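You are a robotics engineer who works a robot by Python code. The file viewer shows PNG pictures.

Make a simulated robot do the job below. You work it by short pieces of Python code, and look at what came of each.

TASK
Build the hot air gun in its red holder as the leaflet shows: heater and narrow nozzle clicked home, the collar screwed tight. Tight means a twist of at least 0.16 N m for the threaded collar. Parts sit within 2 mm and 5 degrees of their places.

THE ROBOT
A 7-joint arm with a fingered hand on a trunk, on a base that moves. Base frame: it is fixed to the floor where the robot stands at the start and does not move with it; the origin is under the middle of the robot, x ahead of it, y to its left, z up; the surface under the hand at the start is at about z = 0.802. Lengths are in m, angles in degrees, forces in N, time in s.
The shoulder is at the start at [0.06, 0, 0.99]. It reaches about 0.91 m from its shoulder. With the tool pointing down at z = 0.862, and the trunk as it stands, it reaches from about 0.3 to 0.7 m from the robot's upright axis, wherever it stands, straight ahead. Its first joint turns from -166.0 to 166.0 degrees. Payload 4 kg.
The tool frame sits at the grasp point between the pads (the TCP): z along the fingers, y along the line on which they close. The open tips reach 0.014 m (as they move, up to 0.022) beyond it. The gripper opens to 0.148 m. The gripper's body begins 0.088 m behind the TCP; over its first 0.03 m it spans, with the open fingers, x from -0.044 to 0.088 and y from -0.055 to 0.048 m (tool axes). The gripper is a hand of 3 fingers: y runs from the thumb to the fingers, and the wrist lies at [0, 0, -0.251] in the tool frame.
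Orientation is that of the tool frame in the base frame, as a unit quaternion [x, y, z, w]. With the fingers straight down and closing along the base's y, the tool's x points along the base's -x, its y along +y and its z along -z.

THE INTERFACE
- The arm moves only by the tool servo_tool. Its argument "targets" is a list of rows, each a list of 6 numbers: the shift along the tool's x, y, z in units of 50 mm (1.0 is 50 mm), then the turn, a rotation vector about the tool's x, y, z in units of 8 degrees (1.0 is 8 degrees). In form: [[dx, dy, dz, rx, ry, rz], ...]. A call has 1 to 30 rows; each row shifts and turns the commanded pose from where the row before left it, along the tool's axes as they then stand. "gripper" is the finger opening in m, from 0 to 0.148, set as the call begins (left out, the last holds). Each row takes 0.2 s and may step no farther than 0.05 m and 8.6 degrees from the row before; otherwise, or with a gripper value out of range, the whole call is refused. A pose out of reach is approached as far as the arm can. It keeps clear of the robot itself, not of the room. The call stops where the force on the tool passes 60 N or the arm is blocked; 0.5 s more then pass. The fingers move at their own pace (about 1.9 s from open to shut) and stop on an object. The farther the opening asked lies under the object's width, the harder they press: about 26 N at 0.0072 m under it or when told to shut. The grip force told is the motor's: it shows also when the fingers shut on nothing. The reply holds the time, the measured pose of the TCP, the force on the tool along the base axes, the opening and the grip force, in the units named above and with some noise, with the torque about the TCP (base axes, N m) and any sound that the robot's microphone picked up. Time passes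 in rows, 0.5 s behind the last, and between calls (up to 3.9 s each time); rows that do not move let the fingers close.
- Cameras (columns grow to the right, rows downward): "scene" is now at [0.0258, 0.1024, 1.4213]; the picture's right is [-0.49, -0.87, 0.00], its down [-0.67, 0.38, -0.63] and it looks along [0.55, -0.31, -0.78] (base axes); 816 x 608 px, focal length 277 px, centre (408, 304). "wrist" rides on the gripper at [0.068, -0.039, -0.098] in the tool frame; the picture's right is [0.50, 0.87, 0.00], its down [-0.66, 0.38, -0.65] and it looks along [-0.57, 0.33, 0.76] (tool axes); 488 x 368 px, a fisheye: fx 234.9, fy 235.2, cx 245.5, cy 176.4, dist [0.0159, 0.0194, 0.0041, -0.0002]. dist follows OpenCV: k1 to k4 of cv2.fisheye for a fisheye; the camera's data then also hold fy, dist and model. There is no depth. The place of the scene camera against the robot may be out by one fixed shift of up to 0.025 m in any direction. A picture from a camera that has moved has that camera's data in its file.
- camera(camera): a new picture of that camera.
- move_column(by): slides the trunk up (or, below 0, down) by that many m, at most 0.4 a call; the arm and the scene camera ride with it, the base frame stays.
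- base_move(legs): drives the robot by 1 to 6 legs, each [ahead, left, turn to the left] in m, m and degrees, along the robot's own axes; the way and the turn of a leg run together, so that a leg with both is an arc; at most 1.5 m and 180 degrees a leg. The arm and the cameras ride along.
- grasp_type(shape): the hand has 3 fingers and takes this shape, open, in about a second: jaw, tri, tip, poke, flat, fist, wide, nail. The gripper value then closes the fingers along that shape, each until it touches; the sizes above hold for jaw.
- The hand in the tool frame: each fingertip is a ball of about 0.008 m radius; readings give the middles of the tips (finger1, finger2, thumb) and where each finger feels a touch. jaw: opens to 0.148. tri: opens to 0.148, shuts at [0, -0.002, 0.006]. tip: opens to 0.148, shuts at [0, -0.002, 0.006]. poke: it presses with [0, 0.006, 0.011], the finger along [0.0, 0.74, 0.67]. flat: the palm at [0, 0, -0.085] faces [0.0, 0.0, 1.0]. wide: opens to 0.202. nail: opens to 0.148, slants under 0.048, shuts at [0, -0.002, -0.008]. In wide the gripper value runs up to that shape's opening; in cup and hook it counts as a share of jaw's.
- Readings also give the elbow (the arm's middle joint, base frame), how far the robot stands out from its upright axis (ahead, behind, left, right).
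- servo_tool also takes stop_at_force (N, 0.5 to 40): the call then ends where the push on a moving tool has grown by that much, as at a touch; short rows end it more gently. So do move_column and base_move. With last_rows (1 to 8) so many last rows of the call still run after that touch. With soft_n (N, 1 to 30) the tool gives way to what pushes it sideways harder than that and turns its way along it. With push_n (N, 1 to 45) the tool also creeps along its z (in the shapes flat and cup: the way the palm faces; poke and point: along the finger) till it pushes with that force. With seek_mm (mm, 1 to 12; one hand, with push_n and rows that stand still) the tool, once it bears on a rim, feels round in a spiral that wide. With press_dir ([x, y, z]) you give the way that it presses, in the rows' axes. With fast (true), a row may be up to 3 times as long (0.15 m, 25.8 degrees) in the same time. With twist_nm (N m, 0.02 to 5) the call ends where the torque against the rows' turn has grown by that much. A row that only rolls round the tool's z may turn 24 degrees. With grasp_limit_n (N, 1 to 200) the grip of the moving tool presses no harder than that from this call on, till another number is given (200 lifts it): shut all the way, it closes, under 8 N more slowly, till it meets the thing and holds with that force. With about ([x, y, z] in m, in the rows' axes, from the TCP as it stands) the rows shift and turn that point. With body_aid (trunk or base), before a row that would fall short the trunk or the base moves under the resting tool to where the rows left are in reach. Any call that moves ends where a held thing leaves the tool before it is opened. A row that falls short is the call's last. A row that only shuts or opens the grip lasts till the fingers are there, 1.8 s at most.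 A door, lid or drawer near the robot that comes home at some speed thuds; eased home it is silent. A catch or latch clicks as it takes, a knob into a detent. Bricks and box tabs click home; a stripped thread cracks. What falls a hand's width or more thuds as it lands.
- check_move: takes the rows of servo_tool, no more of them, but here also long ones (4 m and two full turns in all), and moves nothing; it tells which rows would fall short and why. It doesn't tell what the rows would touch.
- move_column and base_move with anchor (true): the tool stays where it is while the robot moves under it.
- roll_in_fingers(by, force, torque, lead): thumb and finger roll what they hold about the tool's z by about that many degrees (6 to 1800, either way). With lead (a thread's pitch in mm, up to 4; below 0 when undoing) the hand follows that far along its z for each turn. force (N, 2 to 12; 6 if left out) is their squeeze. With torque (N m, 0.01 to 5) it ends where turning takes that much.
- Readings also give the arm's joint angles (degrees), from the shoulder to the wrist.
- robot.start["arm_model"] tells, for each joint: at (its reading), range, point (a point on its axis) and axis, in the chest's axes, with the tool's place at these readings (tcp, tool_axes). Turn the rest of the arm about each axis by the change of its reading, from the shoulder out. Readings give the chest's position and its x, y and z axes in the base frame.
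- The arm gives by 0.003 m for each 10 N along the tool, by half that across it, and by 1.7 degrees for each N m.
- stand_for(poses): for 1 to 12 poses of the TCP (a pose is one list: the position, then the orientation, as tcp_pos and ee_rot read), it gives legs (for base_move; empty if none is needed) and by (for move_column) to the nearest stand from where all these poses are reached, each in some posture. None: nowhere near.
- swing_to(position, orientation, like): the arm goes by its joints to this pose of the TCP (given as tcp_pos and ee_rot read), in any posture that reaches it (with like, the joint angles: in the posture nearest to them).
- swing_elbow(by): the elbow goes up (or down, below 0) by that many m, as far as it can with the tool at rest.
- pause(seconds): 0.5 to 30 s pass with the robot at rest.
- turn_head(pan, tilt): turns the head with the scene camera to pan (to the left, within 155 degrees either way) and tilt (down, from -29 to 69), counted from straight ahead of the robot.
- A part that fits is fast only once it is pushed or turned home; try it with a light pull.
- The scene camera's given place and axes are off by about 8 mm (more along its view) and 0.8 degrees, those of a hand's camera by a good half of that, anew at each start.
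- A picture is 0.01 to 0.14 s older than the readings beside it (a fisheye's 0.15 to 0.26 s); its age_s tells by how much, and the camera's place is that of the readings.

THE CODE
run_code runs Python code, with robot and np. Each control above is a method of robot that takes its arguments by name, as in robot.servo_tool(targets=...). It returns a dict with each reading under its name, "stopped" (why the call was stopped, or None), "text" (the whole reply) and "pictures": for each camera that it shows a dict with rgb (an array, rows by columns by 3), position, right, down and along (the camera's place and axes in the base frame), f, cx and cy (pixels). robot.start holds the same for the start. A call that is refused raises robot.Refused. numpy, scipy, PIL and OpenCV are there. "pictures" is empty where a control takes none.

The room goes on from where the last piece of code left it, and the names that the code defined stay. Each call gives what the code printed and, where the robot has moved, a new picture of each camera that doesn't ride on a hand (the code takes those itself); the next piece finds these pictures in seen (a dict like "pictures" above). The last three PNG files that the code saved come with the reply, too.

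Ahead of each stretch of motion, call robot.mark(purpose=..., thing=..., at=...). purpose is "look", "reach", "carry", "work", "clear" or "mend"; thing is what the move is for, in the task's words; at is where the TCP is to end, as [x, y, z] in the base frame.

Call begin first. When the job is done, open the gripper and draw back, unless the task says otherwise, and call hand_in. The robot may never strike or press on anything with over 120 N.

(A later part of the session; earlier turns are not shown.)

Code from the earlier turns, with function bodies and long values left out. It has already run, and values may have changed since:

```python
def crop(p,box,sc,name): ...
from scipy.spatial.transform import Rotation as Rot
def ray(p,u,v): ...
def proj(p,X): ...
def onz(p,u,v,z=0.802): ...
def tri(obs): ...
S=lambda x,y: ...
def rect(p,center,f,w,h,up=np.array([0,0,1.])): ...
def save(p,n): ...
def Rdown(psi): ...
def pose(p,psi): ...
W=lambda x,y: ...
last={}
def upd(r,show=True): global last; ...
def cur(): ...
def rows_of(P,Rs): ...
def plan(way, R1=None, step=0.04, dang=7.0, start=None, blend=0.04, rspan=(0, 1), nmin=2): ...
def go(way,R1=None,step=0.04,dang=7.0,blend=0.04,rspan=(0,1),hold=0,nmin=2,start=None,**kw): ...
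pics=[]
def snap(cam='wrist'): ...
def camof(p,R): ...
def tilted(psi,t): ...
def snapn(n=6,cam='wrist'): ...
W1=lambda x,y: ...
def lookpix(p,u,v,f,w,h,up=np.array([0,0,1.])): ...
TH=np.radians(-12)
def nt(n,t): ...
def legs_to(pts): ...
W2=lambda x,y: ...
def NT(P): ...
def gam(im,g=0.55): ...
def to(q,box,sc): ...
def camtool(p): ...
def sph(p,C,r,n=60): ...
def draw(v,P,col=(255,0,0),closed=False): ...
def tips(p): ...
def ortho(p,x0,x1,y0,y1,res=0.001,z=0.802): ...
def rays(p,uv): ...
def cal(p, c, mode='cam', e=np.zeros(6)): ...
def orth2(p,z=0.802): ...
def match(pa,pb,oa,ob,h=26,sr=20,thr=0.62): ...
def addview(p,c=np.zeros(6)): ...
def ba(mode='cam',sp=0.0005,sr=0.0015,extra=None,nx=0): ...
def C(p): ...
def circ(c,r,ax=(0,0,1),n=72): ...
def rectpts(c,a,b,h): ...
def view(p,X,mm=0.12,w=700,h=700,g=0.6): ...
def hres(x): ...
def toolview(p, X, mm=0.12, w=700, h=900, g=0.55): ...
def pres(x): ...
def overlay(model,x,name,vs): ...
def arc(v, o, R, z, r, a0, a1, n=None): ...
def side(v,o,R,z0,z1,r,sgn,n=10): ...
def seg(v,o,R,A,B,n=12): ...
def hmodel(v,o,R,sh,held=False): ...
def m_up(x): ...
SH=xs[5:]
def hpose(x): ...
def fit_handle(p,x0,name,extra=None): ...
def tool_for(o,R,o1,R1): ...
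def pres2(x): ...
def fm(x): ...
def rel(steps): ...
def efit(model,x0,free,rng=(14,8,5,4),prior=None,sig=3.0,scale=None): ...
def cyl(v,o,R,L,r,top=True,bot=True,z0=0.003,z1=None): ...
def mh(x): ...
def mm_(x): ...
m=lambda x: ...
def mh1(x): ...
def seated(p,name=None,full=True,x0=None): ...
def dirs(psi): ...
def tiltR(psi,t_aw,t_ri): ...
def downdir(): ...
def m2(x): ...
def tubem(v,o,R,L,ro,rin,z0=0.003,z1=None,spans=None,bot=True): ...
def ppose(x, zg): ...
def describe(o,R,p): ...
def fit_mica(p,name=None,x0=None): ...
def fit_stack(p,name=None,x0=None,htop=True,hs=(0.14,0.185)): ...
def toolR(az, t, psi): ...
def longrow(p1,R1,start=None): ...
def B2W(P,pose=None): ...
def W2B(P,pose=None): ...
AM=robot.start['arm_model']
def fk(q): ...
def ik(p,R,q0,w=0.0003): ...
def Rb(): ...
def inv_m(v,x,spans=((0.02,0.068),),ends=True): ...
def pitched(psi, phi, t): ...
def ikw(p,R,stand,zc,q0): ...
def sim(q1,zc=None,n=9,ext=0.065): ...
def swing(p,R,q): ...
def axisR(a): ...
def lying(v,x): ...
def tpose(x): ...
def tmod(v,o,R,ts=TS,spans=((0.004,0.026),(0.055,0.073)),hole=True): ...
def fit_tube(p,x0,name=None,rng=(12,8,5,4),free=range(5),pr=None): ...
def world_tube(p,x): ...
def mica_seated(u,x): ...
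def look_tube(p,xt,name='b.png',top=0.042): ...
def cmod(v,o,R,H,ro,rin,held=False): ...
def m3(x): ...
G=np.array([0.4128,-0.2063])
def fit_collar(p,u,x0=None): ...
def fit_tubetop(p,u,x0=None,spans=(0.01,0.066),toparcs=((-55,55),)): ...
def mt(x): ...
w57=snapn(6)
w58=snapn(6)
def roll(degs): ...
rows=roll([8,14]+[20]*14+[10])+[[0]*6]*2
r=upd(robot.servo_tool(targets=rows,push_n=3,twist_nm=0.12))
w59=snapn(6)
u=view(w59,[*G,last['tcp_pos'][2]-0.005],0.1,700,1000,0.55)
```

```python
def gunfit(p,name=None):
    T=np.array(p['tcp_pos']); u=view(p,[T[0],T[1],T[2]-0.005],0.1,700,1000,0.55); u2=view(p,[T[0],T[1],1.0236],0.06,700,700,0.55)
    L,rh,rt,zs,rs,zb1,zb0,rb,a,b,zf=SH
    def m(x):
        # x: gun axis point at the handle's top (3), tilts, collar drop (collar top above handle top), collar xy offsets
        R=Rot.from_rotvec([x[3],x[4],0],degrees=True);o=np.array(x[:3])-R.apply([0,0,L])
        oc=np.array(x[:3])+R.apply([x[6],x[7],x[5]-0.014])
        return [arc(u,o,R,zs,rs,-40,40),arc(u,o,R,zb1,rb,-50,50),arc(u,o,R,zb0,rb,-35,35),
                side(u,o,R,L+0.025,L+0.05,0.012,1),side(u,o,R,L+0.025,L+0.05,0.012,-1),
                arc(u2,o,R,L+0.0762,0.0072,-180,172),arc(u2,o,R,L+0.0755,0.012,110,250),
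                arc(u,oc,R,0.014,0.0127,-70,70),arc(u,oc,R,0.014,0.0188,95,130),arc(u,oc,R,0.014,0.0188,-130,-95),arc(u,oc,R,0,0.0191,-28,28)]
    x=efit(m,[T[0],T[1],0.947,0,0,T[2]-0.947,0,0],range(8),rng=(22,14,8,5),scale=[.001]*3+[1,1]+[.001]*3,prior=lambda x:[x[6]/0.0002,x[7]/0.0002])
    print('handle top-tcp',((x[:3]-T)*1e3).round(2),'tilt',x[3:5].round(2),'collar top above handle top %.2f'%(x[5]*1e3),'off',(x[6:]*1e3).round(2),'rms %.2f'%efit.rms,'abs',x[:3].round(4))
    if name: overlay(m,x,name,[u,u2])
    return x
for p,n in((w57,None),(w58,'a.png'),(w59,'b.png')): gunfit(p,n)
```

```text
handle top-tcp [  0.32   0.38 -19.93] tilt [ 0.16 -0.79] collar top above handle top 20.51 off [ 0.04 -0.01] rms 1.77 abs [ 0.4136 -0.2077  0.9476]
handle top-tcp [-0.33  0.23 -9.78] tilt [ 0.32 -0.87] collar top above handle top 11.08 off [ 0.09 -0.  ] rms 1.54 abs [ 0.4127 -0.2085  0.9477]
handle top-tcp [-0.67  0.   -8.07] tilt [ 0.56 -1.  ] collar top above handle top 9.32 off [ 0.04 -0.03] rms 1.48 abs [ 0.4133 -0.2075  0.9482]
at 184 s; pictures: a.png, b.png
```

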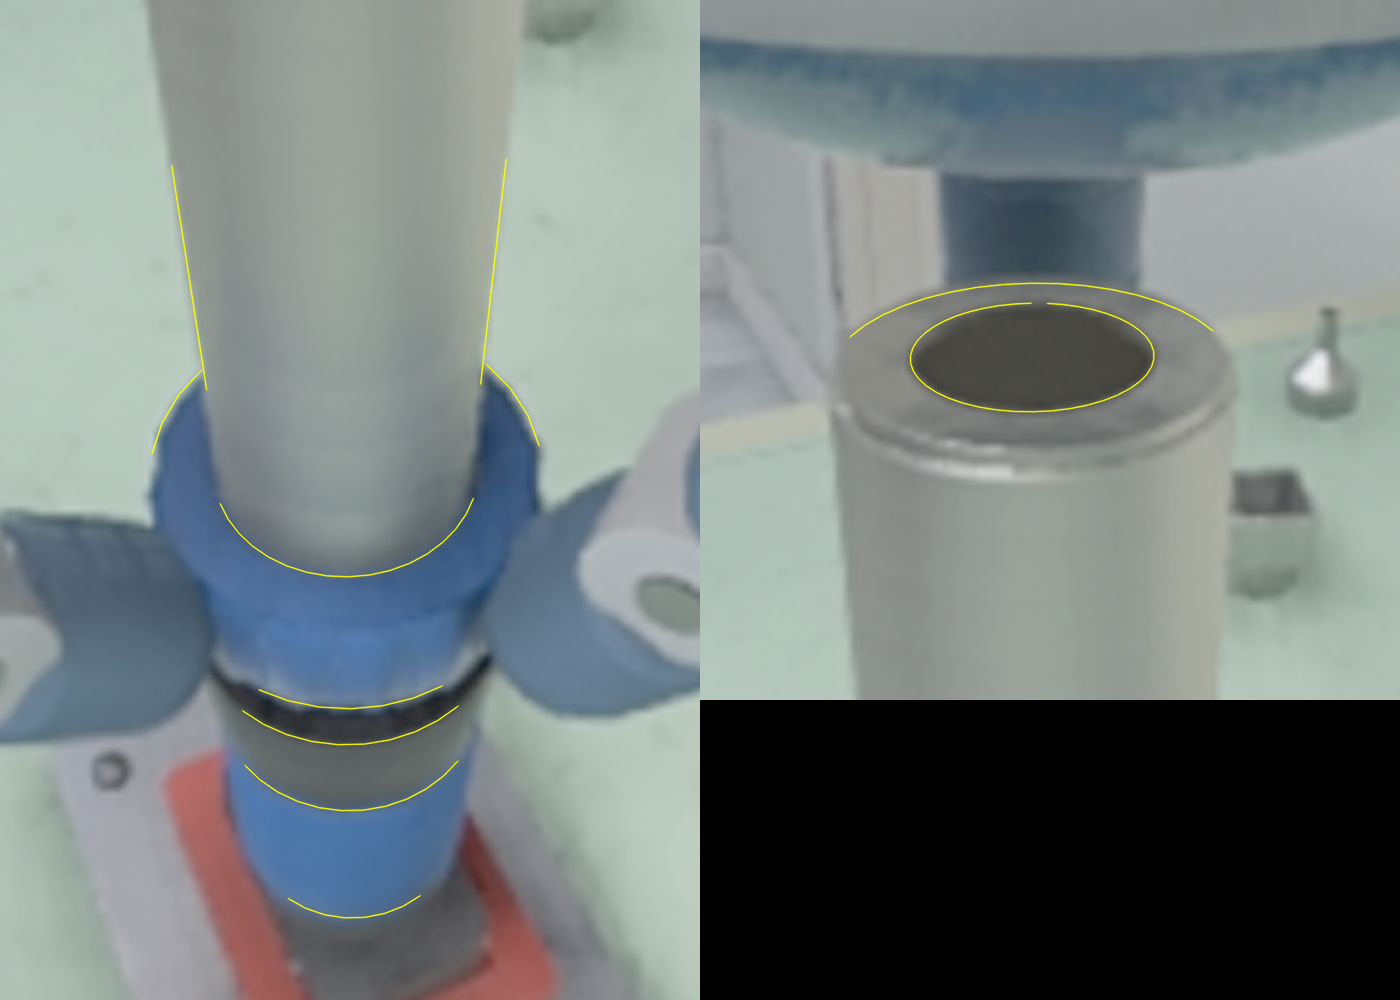

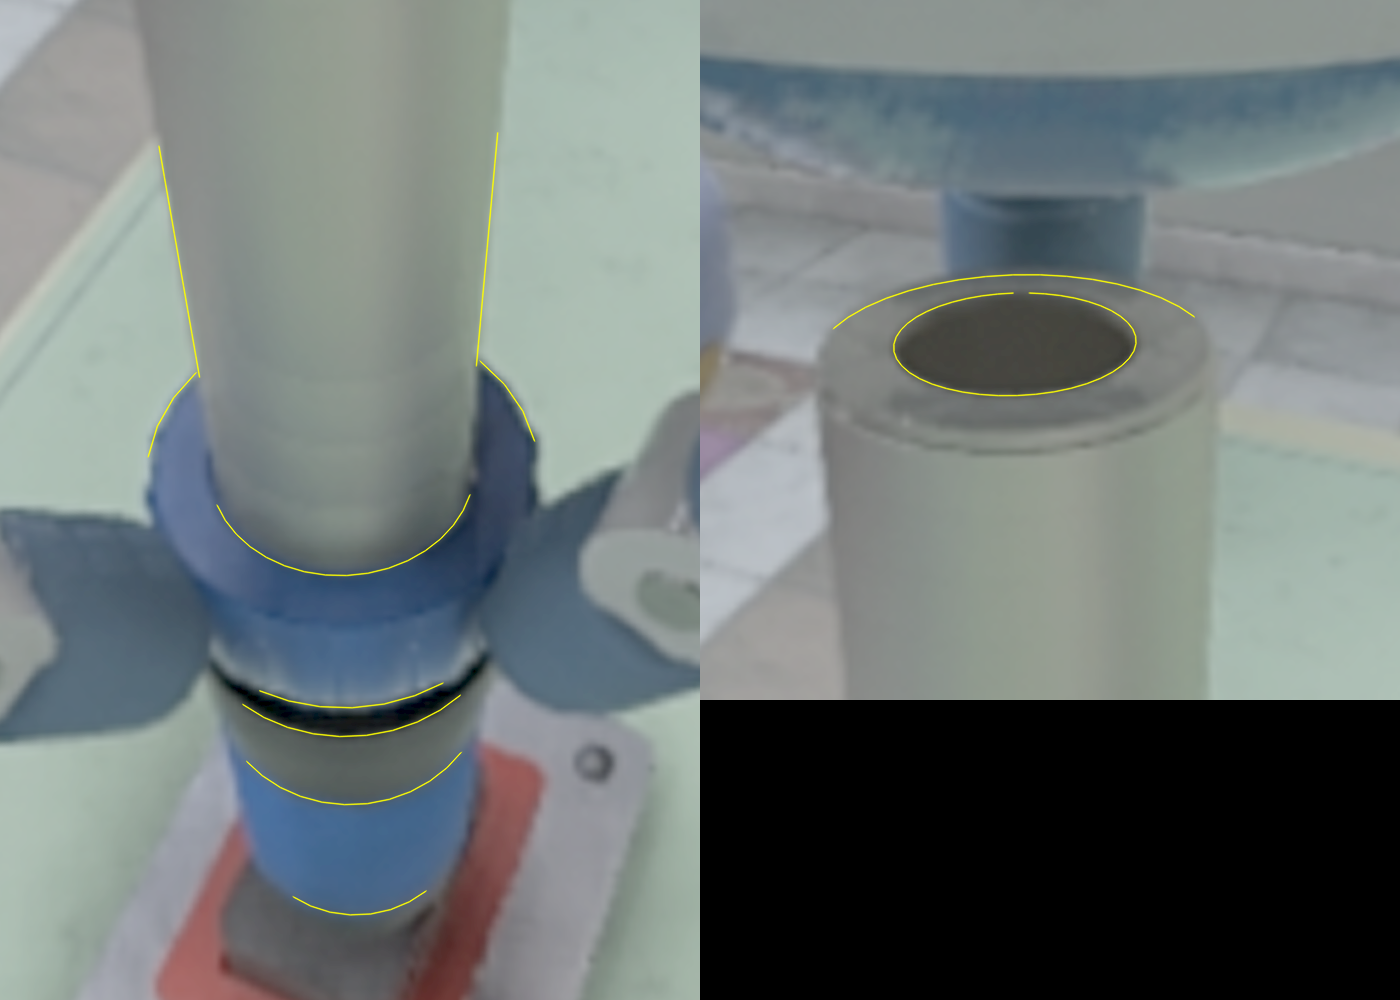

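```python
robot.mark(purpose='work',thing='collar',at=[0.4135,-0.2075,0.954])
r=upd(robot.servo_tool(targets=[[0]*6]*2+roll([-10]+[-24]*11+[-16,-8])+[[0]*6],gripper=0.047))
w60=snapn(4); x=gunfit(w60,'a.png')
```

```text
t 188.5 tcp [0.4134, -0.2086, 0.9539] z [-0.004  -0.0004 -1.    ] psi 40.9 F [0.6, -0.3, 0.2] M [-0.01, -0.01, 0.02] open 0.0474 ff 0.0 STOP None
    fingertips: [[0.0266, 0.0147, 0.0061], [-0.0272, 0.0158, 0.0061], [0.0004, -0.0308, 0.0049]] | joint angles: [21.3, 24.2, -12.7, 105.9, 6.5, 50.8, -143.3] | joints allow a turn about the tool's z of: [360.0, -80.0] | robot x, y, heading: [0.0045, 0.06, -5.3]
handle top-tcp [ 1.2   1.09 -6.74] tilt [ 0.03 -0.4 ] collar top above handle top 9.82 off [ 0.12 -0.06] rms 1.42 abs [ 0.4146 -0.2075  0.9472]
at 189 s; pictures: scene, a.png
```

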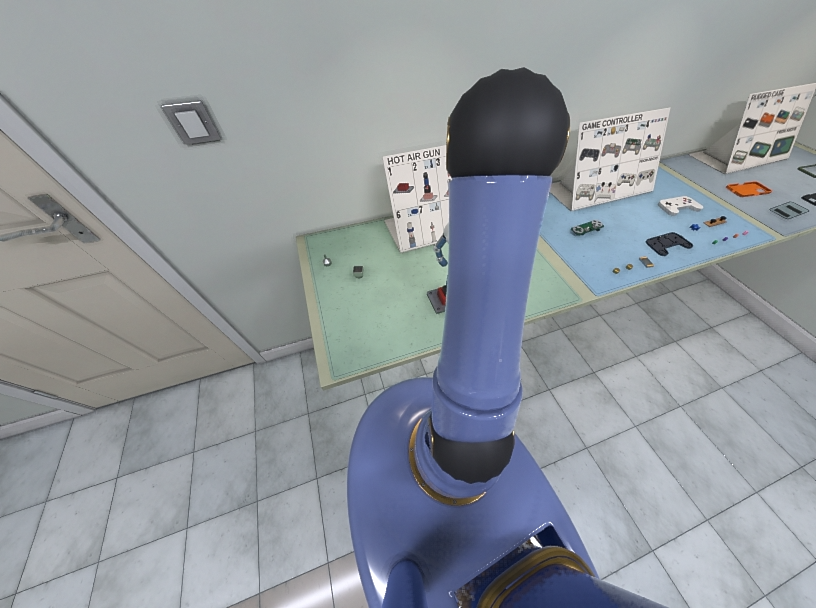

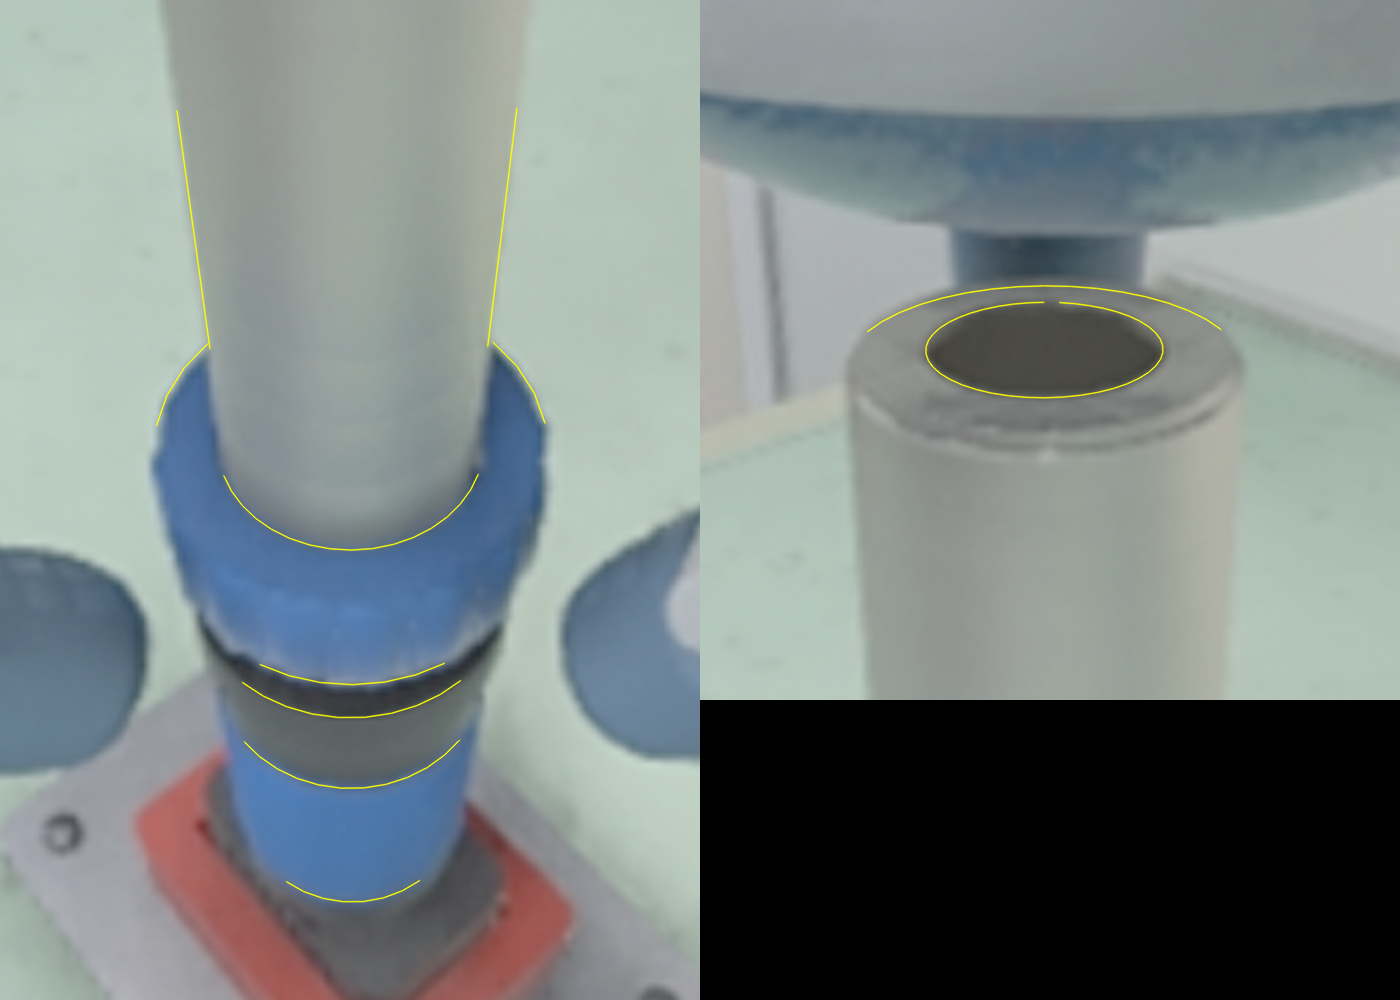

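```python
r=upd(robot.servo_tool(targets=rel([[0.0007,0.0006,0.001]])+[[0]*6]*2,gripper=0,grasp_limit_n=9))
assert last['finger_force']>6 and last['opening']>0.028
rows=roll([8,14]+[20]*13+[14,8])+[[0]*6]*2
r=upd(robot.servo_tool(targets=rows,push_n=2.5,twist_nm=0.12))
w61=snapn(4); x=gunfit(w61,'a.png')
```

```text
t 189.6 tcp [0.4144, -0.2061, 0.9552] z [-0.004  -0.0004 -1.    ] psi 40.8 F [0.0, -0.1, -0.5] M [0.0, 0.01, -0.01] open 0.0328 ff 6.3 STOP None
    mean force: [0.34, 0.04, 0.5] | fingertips: [[0.0202, 0.0124, 0.0062], [-0.021, 0.0115, 0.0064], [-0.0003, -0.0244, 0.0062]] | touch: [[0.0147, 0.0086, 0.006], [-0.0162, 0.0094, 0.0054], [-0.0012, -0.0191, 0.0068]] | joint angles: [21.1, 24.0, -12.8, 105.8, 6.5, 51.0, -143.0] | joints allow a turn about the tool's z of: [360.0, -80.0] | robot x, y, heading: [0.0045, 0.06, -5.3]
t 193.9 tcp [0.4151, -0.208, 0.9529] z [ 0.  0. -1.] psi 96.8 F [-0.5, 0.3, 2.8] M [0.02, -0.02, 0.03] open 0.0332 ff 8.8 STOP None
    mean force: [-0.35, -0.18, 2.89] | fingertips: [[0.0206, 0.0126, 0.0053], [-0.0205, 0.0111, 0.006], [-0.0005, -0.024, 0.0052]] | touch: [[0.015, 0.0089, 0.0039], [-0.0159, 0.0083, 0.0058], [0.0001, -0.0189, 0.0049]] | joint angles: [-19.1, 46.6, -72.2, 106.1, 49.2, 66.1, 127.1] | joints allow a turn about the tool's z of: [60.0, -360.0] | robot x, y, heading: [0.0045, 0.06, -5.3]
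handle top-tcp [ 0.58 -0.48 -5.43] tilt [ 0.35 -0.05] collar top above handle top 8.03 off [-0.02 -0.04] rms 1.47 abs [ 0.4157 -0.2085  0.9475]
at 194 s; pictures: scene, a.png
```

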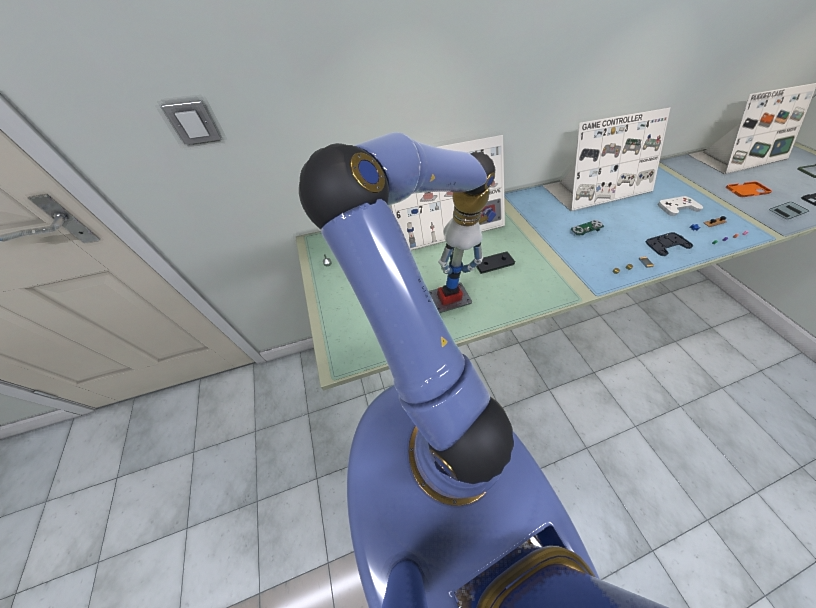

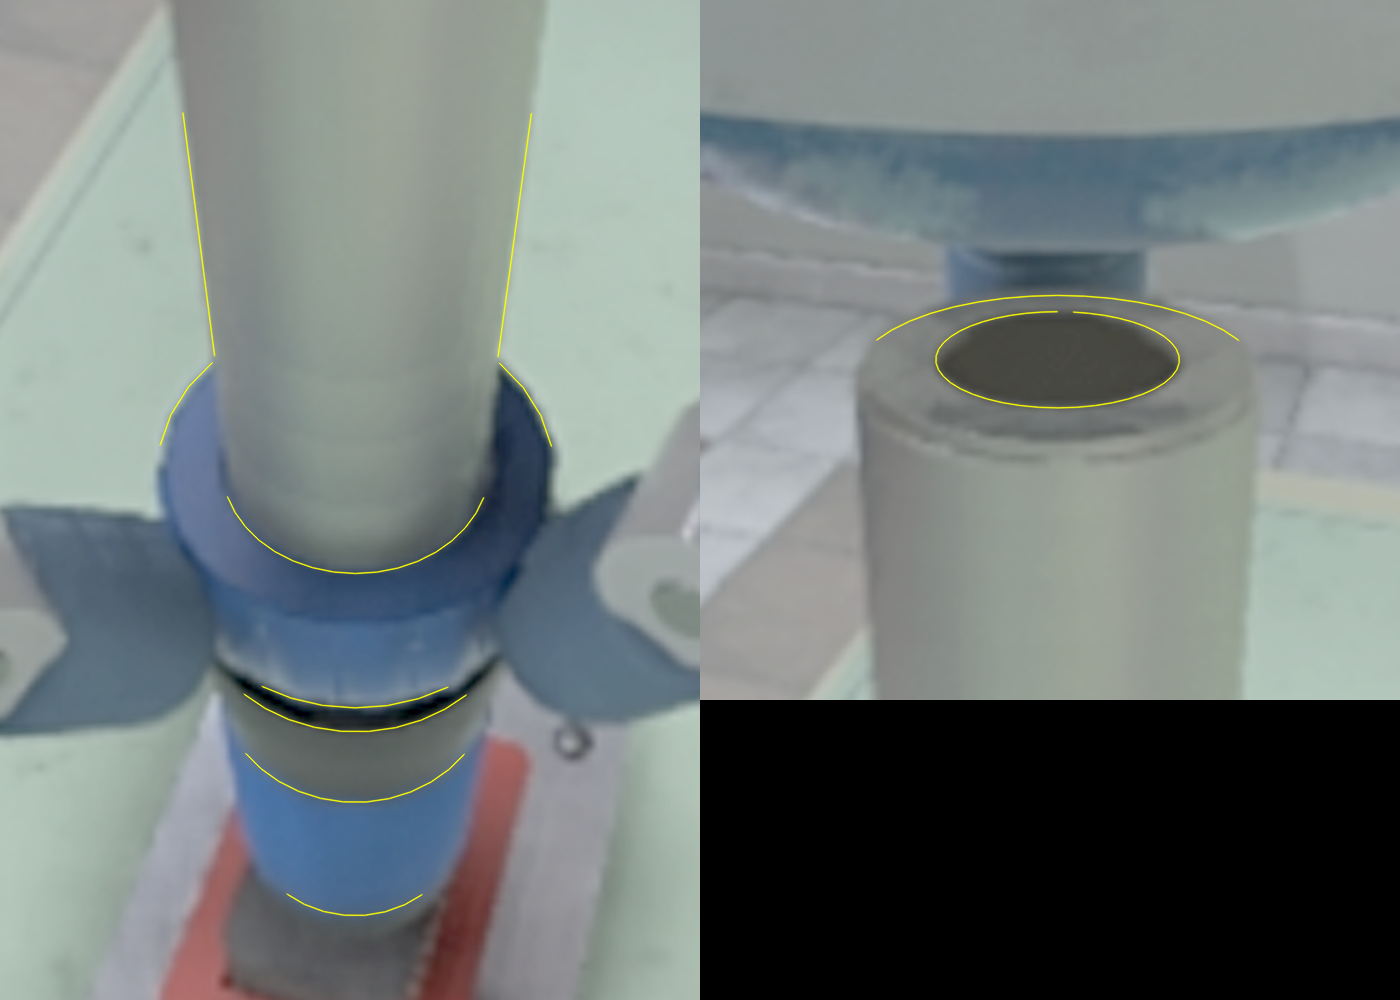

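```python
def rollback(deg=300):
    n=int((deg-34)//24); rest=deg-34-24*n
    seq=[10]+[24]*n+([rest] if rest>0 else [])+[16,8]
    seq=[10]+[(deg-34)/(len(seq)-3)]*(len(seq)-3)+[16,8]
    return upd(robot.servo_tool(targets=[[0]*6]*2+roll([-s for s in seq])+[[0]*6],gripper=0.047))
def regrip(x,lim=9):
    T=cur()[0]; d=np.r_[(x[:2]-T[:2])*0.4,(x[2]+x[5]-0.0018)-T[2]]
    d[:2]=np.clip(d[:2],-0.001,0.001); d[2]=np.clip(d[2],-0.002,0.003); print('shift',d)
    r=upd(robot.servo_tool(targets=rel([d])+[[0]*6]*2,gripper=0,grasp_limit_n=lim))
    assert last['finger_force']>4 and last['opening']>0.028
robot.mark(purpose='work',thing='collar',at=[0.414,-0.2075,0.952])
rollback(300)
w62=snapn(4); x=gunfit(w62)
regrip(x)
rows=roll([8,14]+[18]*14+[16,10])+[[0]*6]*2
r=upd(robot.servo_tool(targets=rows,push_n=2.5,twist_nm=0.12))
w63=snapn(4); x=gunfit(w63,'a.png')
```

```text
t 198.5 tcp [0.4145, -0.2076, 0.9507] z [ 0.0001 -0.002  -1.    ] psi 37.0 F [0.3, 0.1, 0.5] M [-0.01, -0.01, 0.01] open 0.0475 ff 0.0 STOP None
    fingertips: [[0.0275, 0.0164, 0.0048], [-0.027, 0.0161, 0.0066], [-0.0005, -0.0321, 0.0058]] | joint angles: [27.2, 23.9, -5.3, 106.0, 2.7, 50.3, -136.0] | joints allow a turn about the tool's z of: [360.0, -90.0] | robot x, y, heading: [0.0045, 0.06, -5.3]
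handle top-tcp [ 0.08 -0.59 -4.34] tilt [-0.08 -0.46] collar top above handle top 8.66 off [ 0.06 -0.02] rms 1.53 abs [ 0.4146 -0.2082  0.9464]
shift [ 0.     -0.0002  0.0025]
t 199.6 tcp [0.414, -0.2085, 0.9542] z [-0.002  -0.0001 -1.    ] psi 36.9 F [0.0, 0.2, -0.2] M [-0.02, -0.01, 0.0] open 0.0334 ff 6.2 STOP None
    mean force: [0.33, 0.25, 0.18] | fingertips: [[0.0224, 0.0128, 0.006], [-0.0218, 0.0126, 0.006], [0.0, -0.0241, 0.0055]] | touch: [[0.0151, 0.0092, 0.0065], [-0.0155, 0.0098, 0.006], [0.0004, -0.0165, 0.0051]] | joint angles: [27.2, 23.7, -5.4, 105.8, 2.7, 50.7, -135.9] | joints allow a turn about the tool's z of: [360.0, -90.0] | robot x, y, heading: [0.0045, 0.06, -5.3]
t 204.3 tcp [0.4149, -0.2076, 0.9523] z [ 0.0044  0.0005 -1.    ] psi 96.9 F [0.6, 1.2, 3.8] M [0.03, 0.01, 0.03] open 0.0325 ff 8.9 STOP None
    mean force: [1.39, 0.46, 2.9] | fingertips: [[0.0208, 0.0113, 0.0051], [-0.0201, 0.0117, 0.0062], [0.0004, -0.0231, 0.005]] | touch: [[0.0165, 0.0095, 0.0054], [-0.0154, 0.009, 0.0056], [0.0001, -0.0166, 0.0059]] | joint angles: [-16.4, 41.8, -66.3, 106.1, 43.7, 62.3, 130.8] | joints allow a turn about the tool's z of: [60.0, -360.0] | robot x, y, heading: [0.0045, 0.06, -5.3]
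handle top-tcp [-0.67 -0.02 -4.63] tilt [ 0.25 -0.7 ] collar top above handle top 6.73 off [-0.01 -0.01] rms 1.39 abs [ 0.4142 -0.2076  0.9477]
at 204 s; pictures: scene, a.png
```

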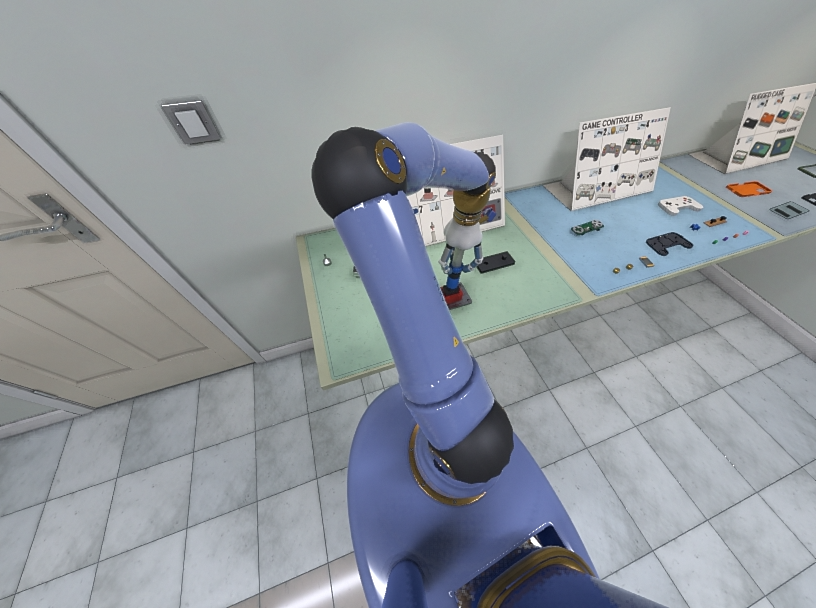

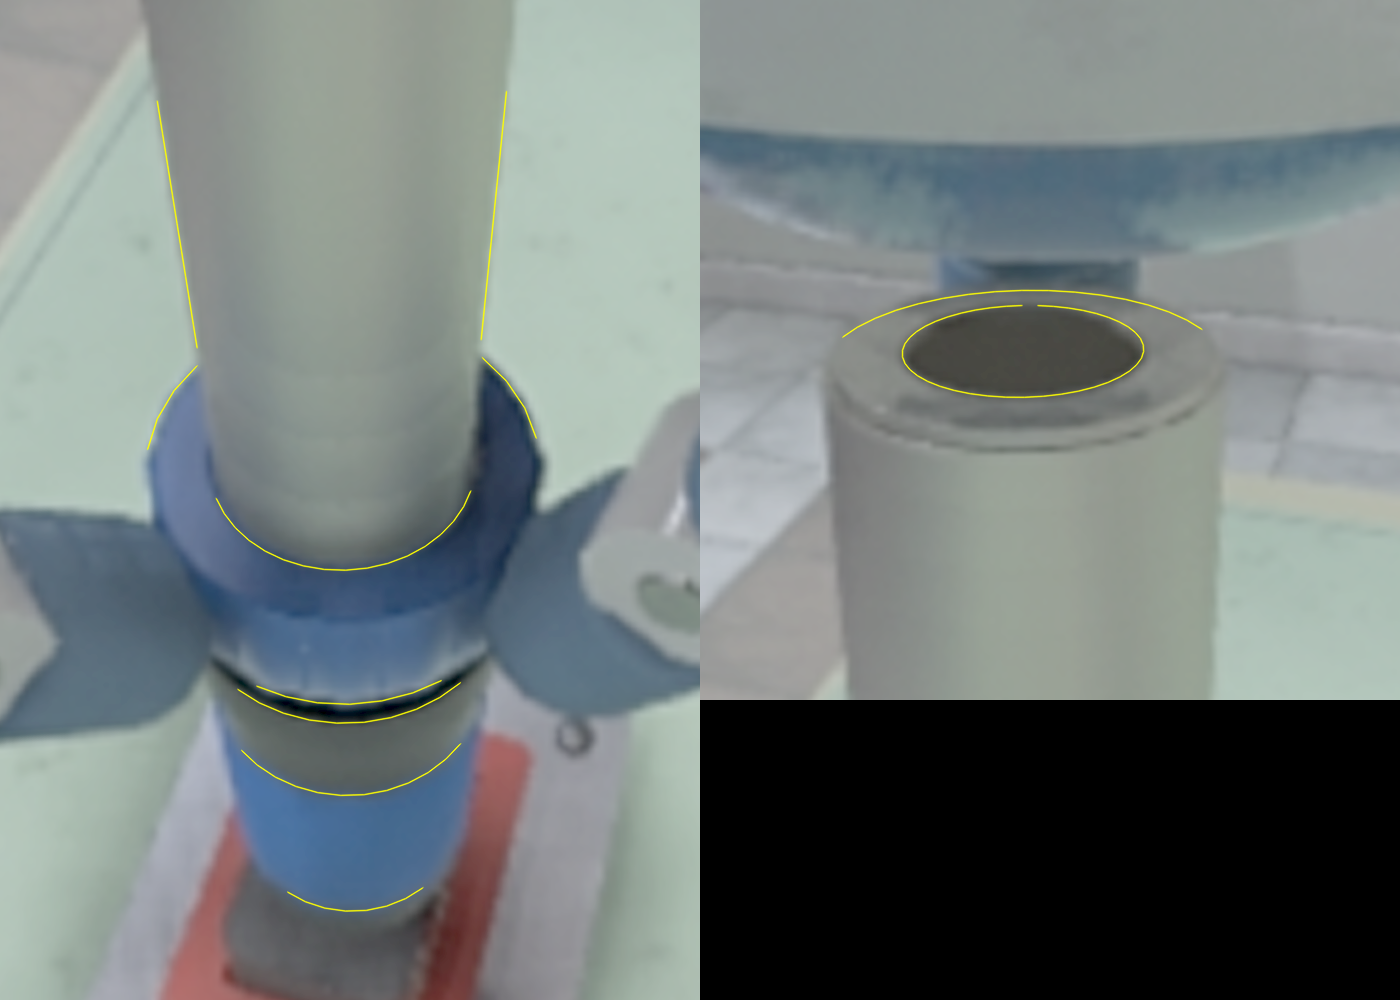

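```python
robot.mark(purpose='work',thing='collar',at=[0.414,-0.2075,0.951])
rollback(300)
w64=snapn(4); x=gunfit(w64)
regrip(x)
rows=roll([8,12]+[15]*18+[10])+[[0]*6]*2
r=upd(robot.servo_tool(targets=rows,push_n=2.5,twist_nm=0.12))
w65=snapn(4); x=gunfit(w65,'a.png')
```

```text
t 208.9 tcp [0.4152, -0.2087, 0.9519] z [ 0.  0. -1.] psi 37.0 F [-0.2, -0.3, 0.0] M [0.02, 0.01, 0.03] open 0.0469 ff 0.0 STOP None
    fingertips: [[0.0278, 0.0153, 0.0052], [-0.0279, 0.0153, 0.0062], [-0.0008, -0.0306, 0.0057]] | joint angles: [32.8, 23.9, 1.5, 106.0, -0.8, 50.1, -133.2] | joints allow a turn about the tool's z of: [360.0, -90.0] | robot x, y, heading: [0.0045, 0.06, -5.3]
handle top-tcp [ 0.74  0.42 -3.93] tilt [ 0.07 -0.5 ] collar top above handle top 7.36 off [ 0.07 -0.04] rms 1.61 abs [ 0.4159 -0.2083  0.948 ]
shift [0.0003 0.0002 0.0016]
t 209.9 tcp [0.414, -0.208, 0.9537] z [ 0.  0. -1.] psi 36.9 F [0.8, 1.5, 0.2] M [0.0, 0.0, -0.01] open 0.0303 ff 7.0 STOP None
    mean force: [0.22, 0.55, 0.52] | fingertips: [[0.0205, 0.012, 0.0069], [-0.0226, 0.0133, 0.0062], [-0.0002, -0.0245, 0.0065]] | touch: [[0.0151, 0.0077, 0.0066], [-0.0164, 0.01, 0.0064], [-0.0001, -0.0178, 0.0051]] | joint angles: [32.7, 23.8, 1.4, 105.9, -0.8, 50.4, -133.0] | joints allow a turn about the tool's z of: [360.0, -90.0] | robot x, y, heading: [0.0045, 0.06, -5.3]
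t 213.0 tcp [0.4144, -0.2067, 0.952] z [-0.0023  0.0017 -1.    ] psi -132.8 F [0.5, -1.0, 1.5] M [-0.05, -0.01, 0.1] open 0.0335 ff 9.2 STOP stopped in row 14: the torque grew by the amount asked; the commanded pose is now the measured one
    fingertips: [[0.0195, 0.013, 0.0051], [-0.0225, 0.0109, 0.0058], [0.0001, -0.0238, 0.0053]] | touch: [[0.0142, 0.0094, 0.0045], [-0.0169, 0.0075, 0.0056], [0.0002, -0.0183, 0.0053]] | joint angles: [5.6, 27.3, -32.6, 106.0, 18.2, 52.0, 20.9] | joints allow a turn about the tool's z of: [190.0, -260.0] | robot x, y, heading: [0.0045, 0.06, -5.3] | stopped in row 14: the torque grew by the amount asked; the commanded pose is now the measured one
handle top-tcp [-0.33  0.57 -3.66] tilt [-0.06 -0.23] collar top above handle top 6.20 off [ 0.03 -0.02] rms 1.45 abs [ 0.4141 -0.2061  0.9483]
at 213 s; pictures: scene, a.png
```

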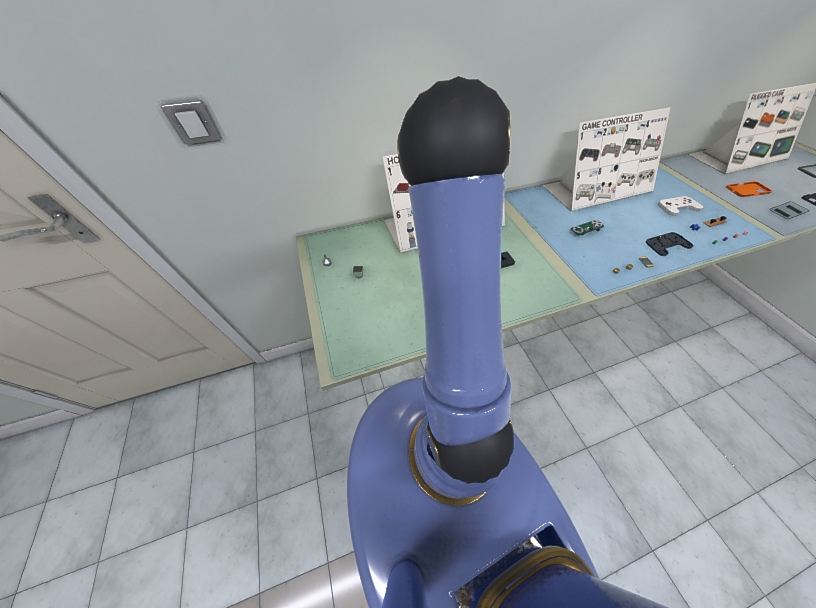

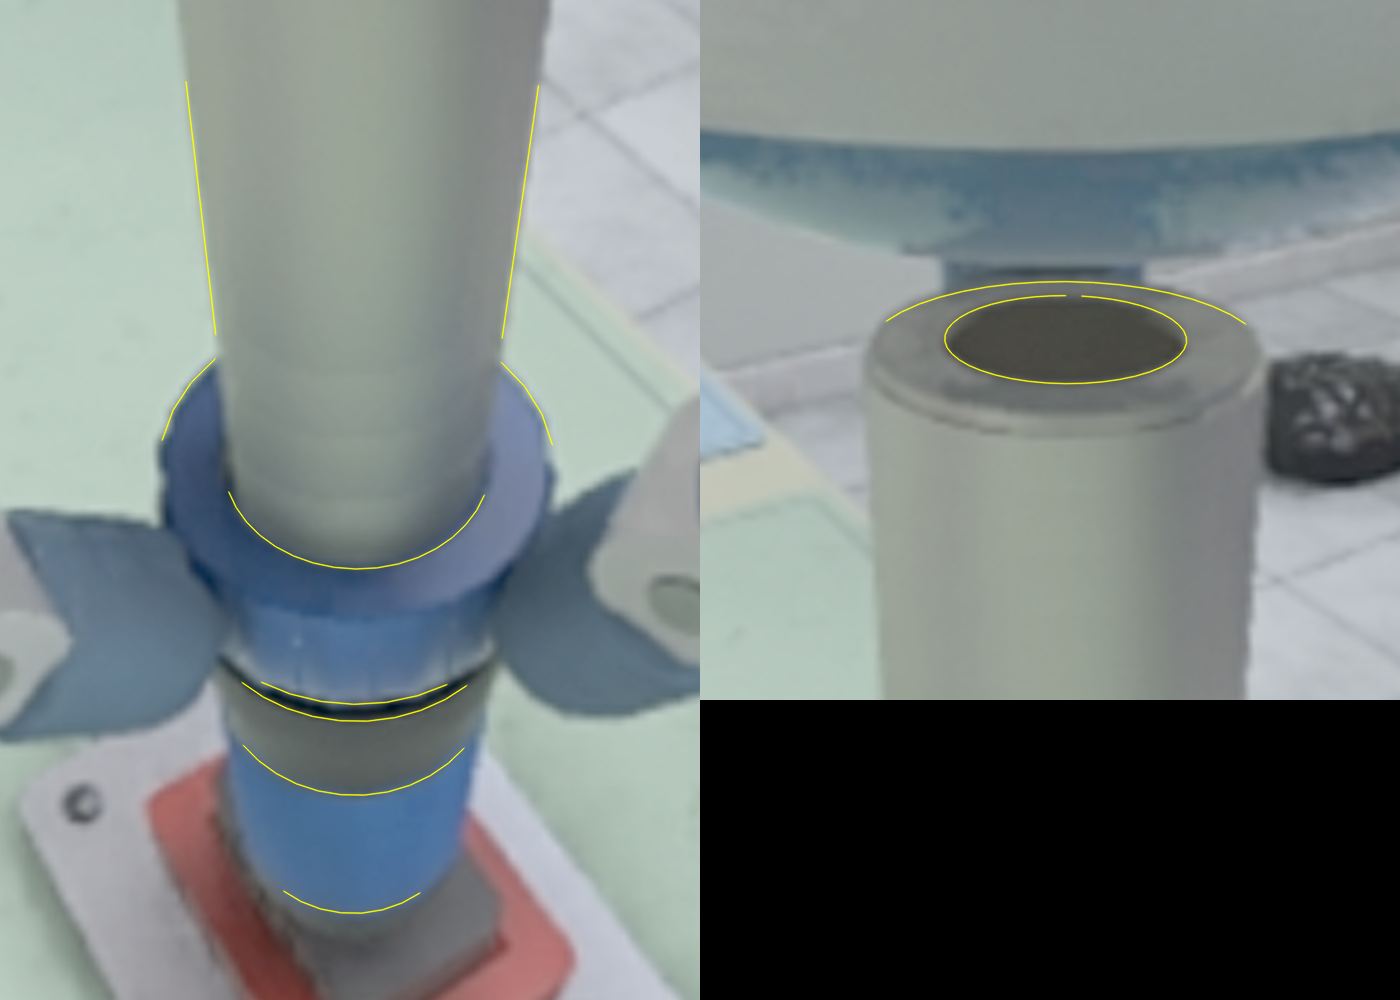

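```python
r=robot.camera(camera='wrist'); print(r['text'][:600])
print([ (i,p.get('cam'),np.round(p['position'],2).tolist()) for i,p in enumerate(pics)])
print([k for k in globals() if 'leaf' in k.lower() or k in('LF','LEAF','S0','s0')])
import glob; print(glob.glob('*.png'))
```

```text
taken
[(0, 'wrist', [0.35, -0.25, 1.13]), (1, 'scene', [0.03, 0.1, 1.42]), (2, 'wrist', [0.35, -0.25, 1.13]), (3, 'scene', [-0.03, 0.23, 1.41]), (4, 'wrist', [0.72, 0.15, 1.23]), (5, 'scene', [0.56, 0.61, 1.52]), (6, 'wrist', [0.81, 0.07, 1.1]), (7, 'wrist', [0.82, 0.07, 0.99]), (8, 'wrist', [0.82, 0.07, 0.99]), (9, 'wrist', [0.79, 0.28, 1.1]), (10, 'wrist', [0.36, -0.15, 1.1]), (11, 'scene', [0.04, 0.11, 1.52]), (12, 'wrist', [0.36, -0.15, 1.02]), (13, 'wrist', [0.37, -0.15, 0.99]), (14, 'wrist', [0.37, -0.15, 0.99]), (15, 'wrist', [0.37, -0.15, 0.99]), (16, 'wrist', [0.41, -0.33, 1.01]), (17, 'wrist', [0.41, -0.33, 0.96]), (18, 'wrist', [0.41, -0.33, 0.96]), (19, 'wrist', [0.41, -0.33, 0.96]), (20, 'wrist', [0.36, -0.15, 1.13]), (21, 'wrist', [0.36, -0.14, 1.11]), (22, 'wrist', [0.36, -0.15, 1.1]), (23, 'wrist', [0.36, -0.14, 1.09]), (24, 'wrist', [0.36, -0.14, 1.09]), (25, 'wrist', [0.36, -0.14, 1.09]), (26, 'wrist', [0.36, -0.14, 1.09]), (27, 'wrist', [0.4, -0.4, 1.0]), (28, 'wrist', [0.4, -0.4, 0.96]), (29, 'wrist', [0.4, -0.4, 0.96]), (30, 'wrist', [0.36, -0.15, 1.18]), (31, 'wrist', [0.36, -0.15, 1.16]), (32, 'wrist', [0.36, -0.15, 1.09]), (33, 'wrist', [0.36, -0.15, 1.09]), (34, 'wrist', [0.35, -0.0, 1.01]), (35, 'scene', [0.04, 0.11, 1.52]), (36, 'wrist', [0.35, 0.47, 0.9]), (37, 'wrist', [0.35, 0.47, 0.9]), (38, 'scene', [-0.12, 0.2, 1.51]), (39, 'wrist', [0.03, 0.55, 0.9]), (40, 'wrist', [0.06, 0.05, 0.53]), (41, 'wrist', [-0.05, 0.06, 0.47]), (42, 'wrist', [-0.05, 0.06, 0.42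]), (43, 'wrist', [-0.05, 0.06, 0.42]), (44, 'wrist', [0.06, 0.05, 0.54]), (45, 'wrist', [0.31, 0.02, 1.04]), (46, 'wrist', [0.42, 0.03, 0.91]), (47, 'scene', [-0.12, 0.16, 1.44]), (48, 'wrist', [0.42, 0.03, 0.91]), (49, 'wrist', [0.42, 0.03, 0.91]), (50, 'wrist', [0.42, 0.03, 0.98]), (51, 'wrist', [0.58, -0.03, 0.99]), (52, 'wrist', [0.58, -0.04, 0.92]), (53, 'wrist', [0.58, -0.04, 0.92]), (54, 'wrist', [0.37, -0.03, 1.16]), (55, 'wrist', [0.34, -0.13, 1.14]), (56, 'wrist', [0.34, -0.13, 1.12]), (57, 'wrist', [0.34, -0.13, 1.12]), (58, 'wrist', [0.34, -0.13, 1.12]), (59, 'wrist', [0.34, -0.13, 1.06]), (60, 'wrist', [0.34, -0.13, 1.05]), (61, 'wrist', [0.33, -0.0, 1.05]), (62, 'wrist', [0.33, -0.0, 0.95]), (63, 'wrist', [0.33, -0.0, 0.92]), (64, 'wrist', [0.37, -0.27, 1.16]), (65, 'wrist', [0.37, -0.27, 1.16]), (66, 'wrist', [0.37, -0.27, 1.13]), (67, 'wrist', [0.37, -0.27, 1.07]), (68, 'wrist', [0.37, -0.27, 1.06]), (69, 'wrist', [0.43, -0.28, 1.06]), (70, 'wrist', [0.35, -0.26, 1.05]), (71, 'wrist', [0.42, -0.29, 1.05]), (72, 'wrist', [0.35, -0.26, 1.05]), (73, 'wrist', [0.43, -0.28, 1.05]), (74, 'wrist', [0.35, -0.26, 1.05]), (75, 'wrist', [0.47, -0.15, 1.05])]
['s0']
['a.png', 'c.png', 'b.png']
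at 213 s; pictures: none, as the robot has not moved
```

```python
save(pics[4],'a.png'); save(pics[9],'b.png'); save(pics[6],'c.png')
```

```text
at 213 s; pictures: a.png, b.png, c.png
```

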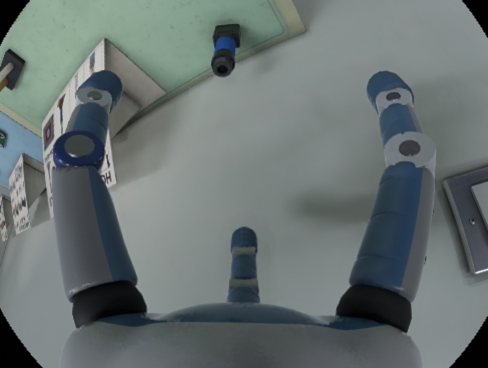

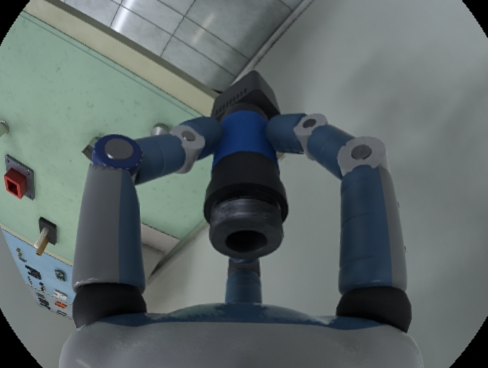

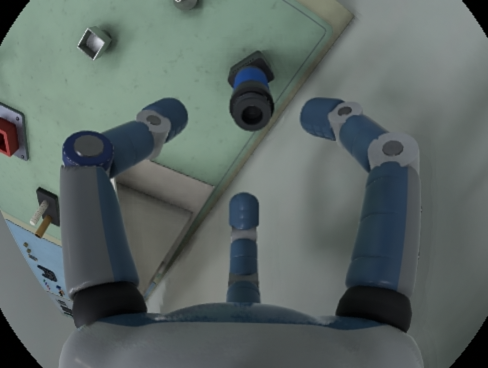

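```python
print(TH, nt(0.70,-0.2))
X=np.r_[nt(0.72,-0.2),0.90]
for n,i in (('a.png',16),('b.png',27),('c.png',50)):
    v=view(pics[i],X,0.4,1100,800,0.8); save(v,n)
```

```text
-0.20943951023931956 [ 0.6431 -0.3412]
at 213 s; pictures: a.png, b.png, c.png
```

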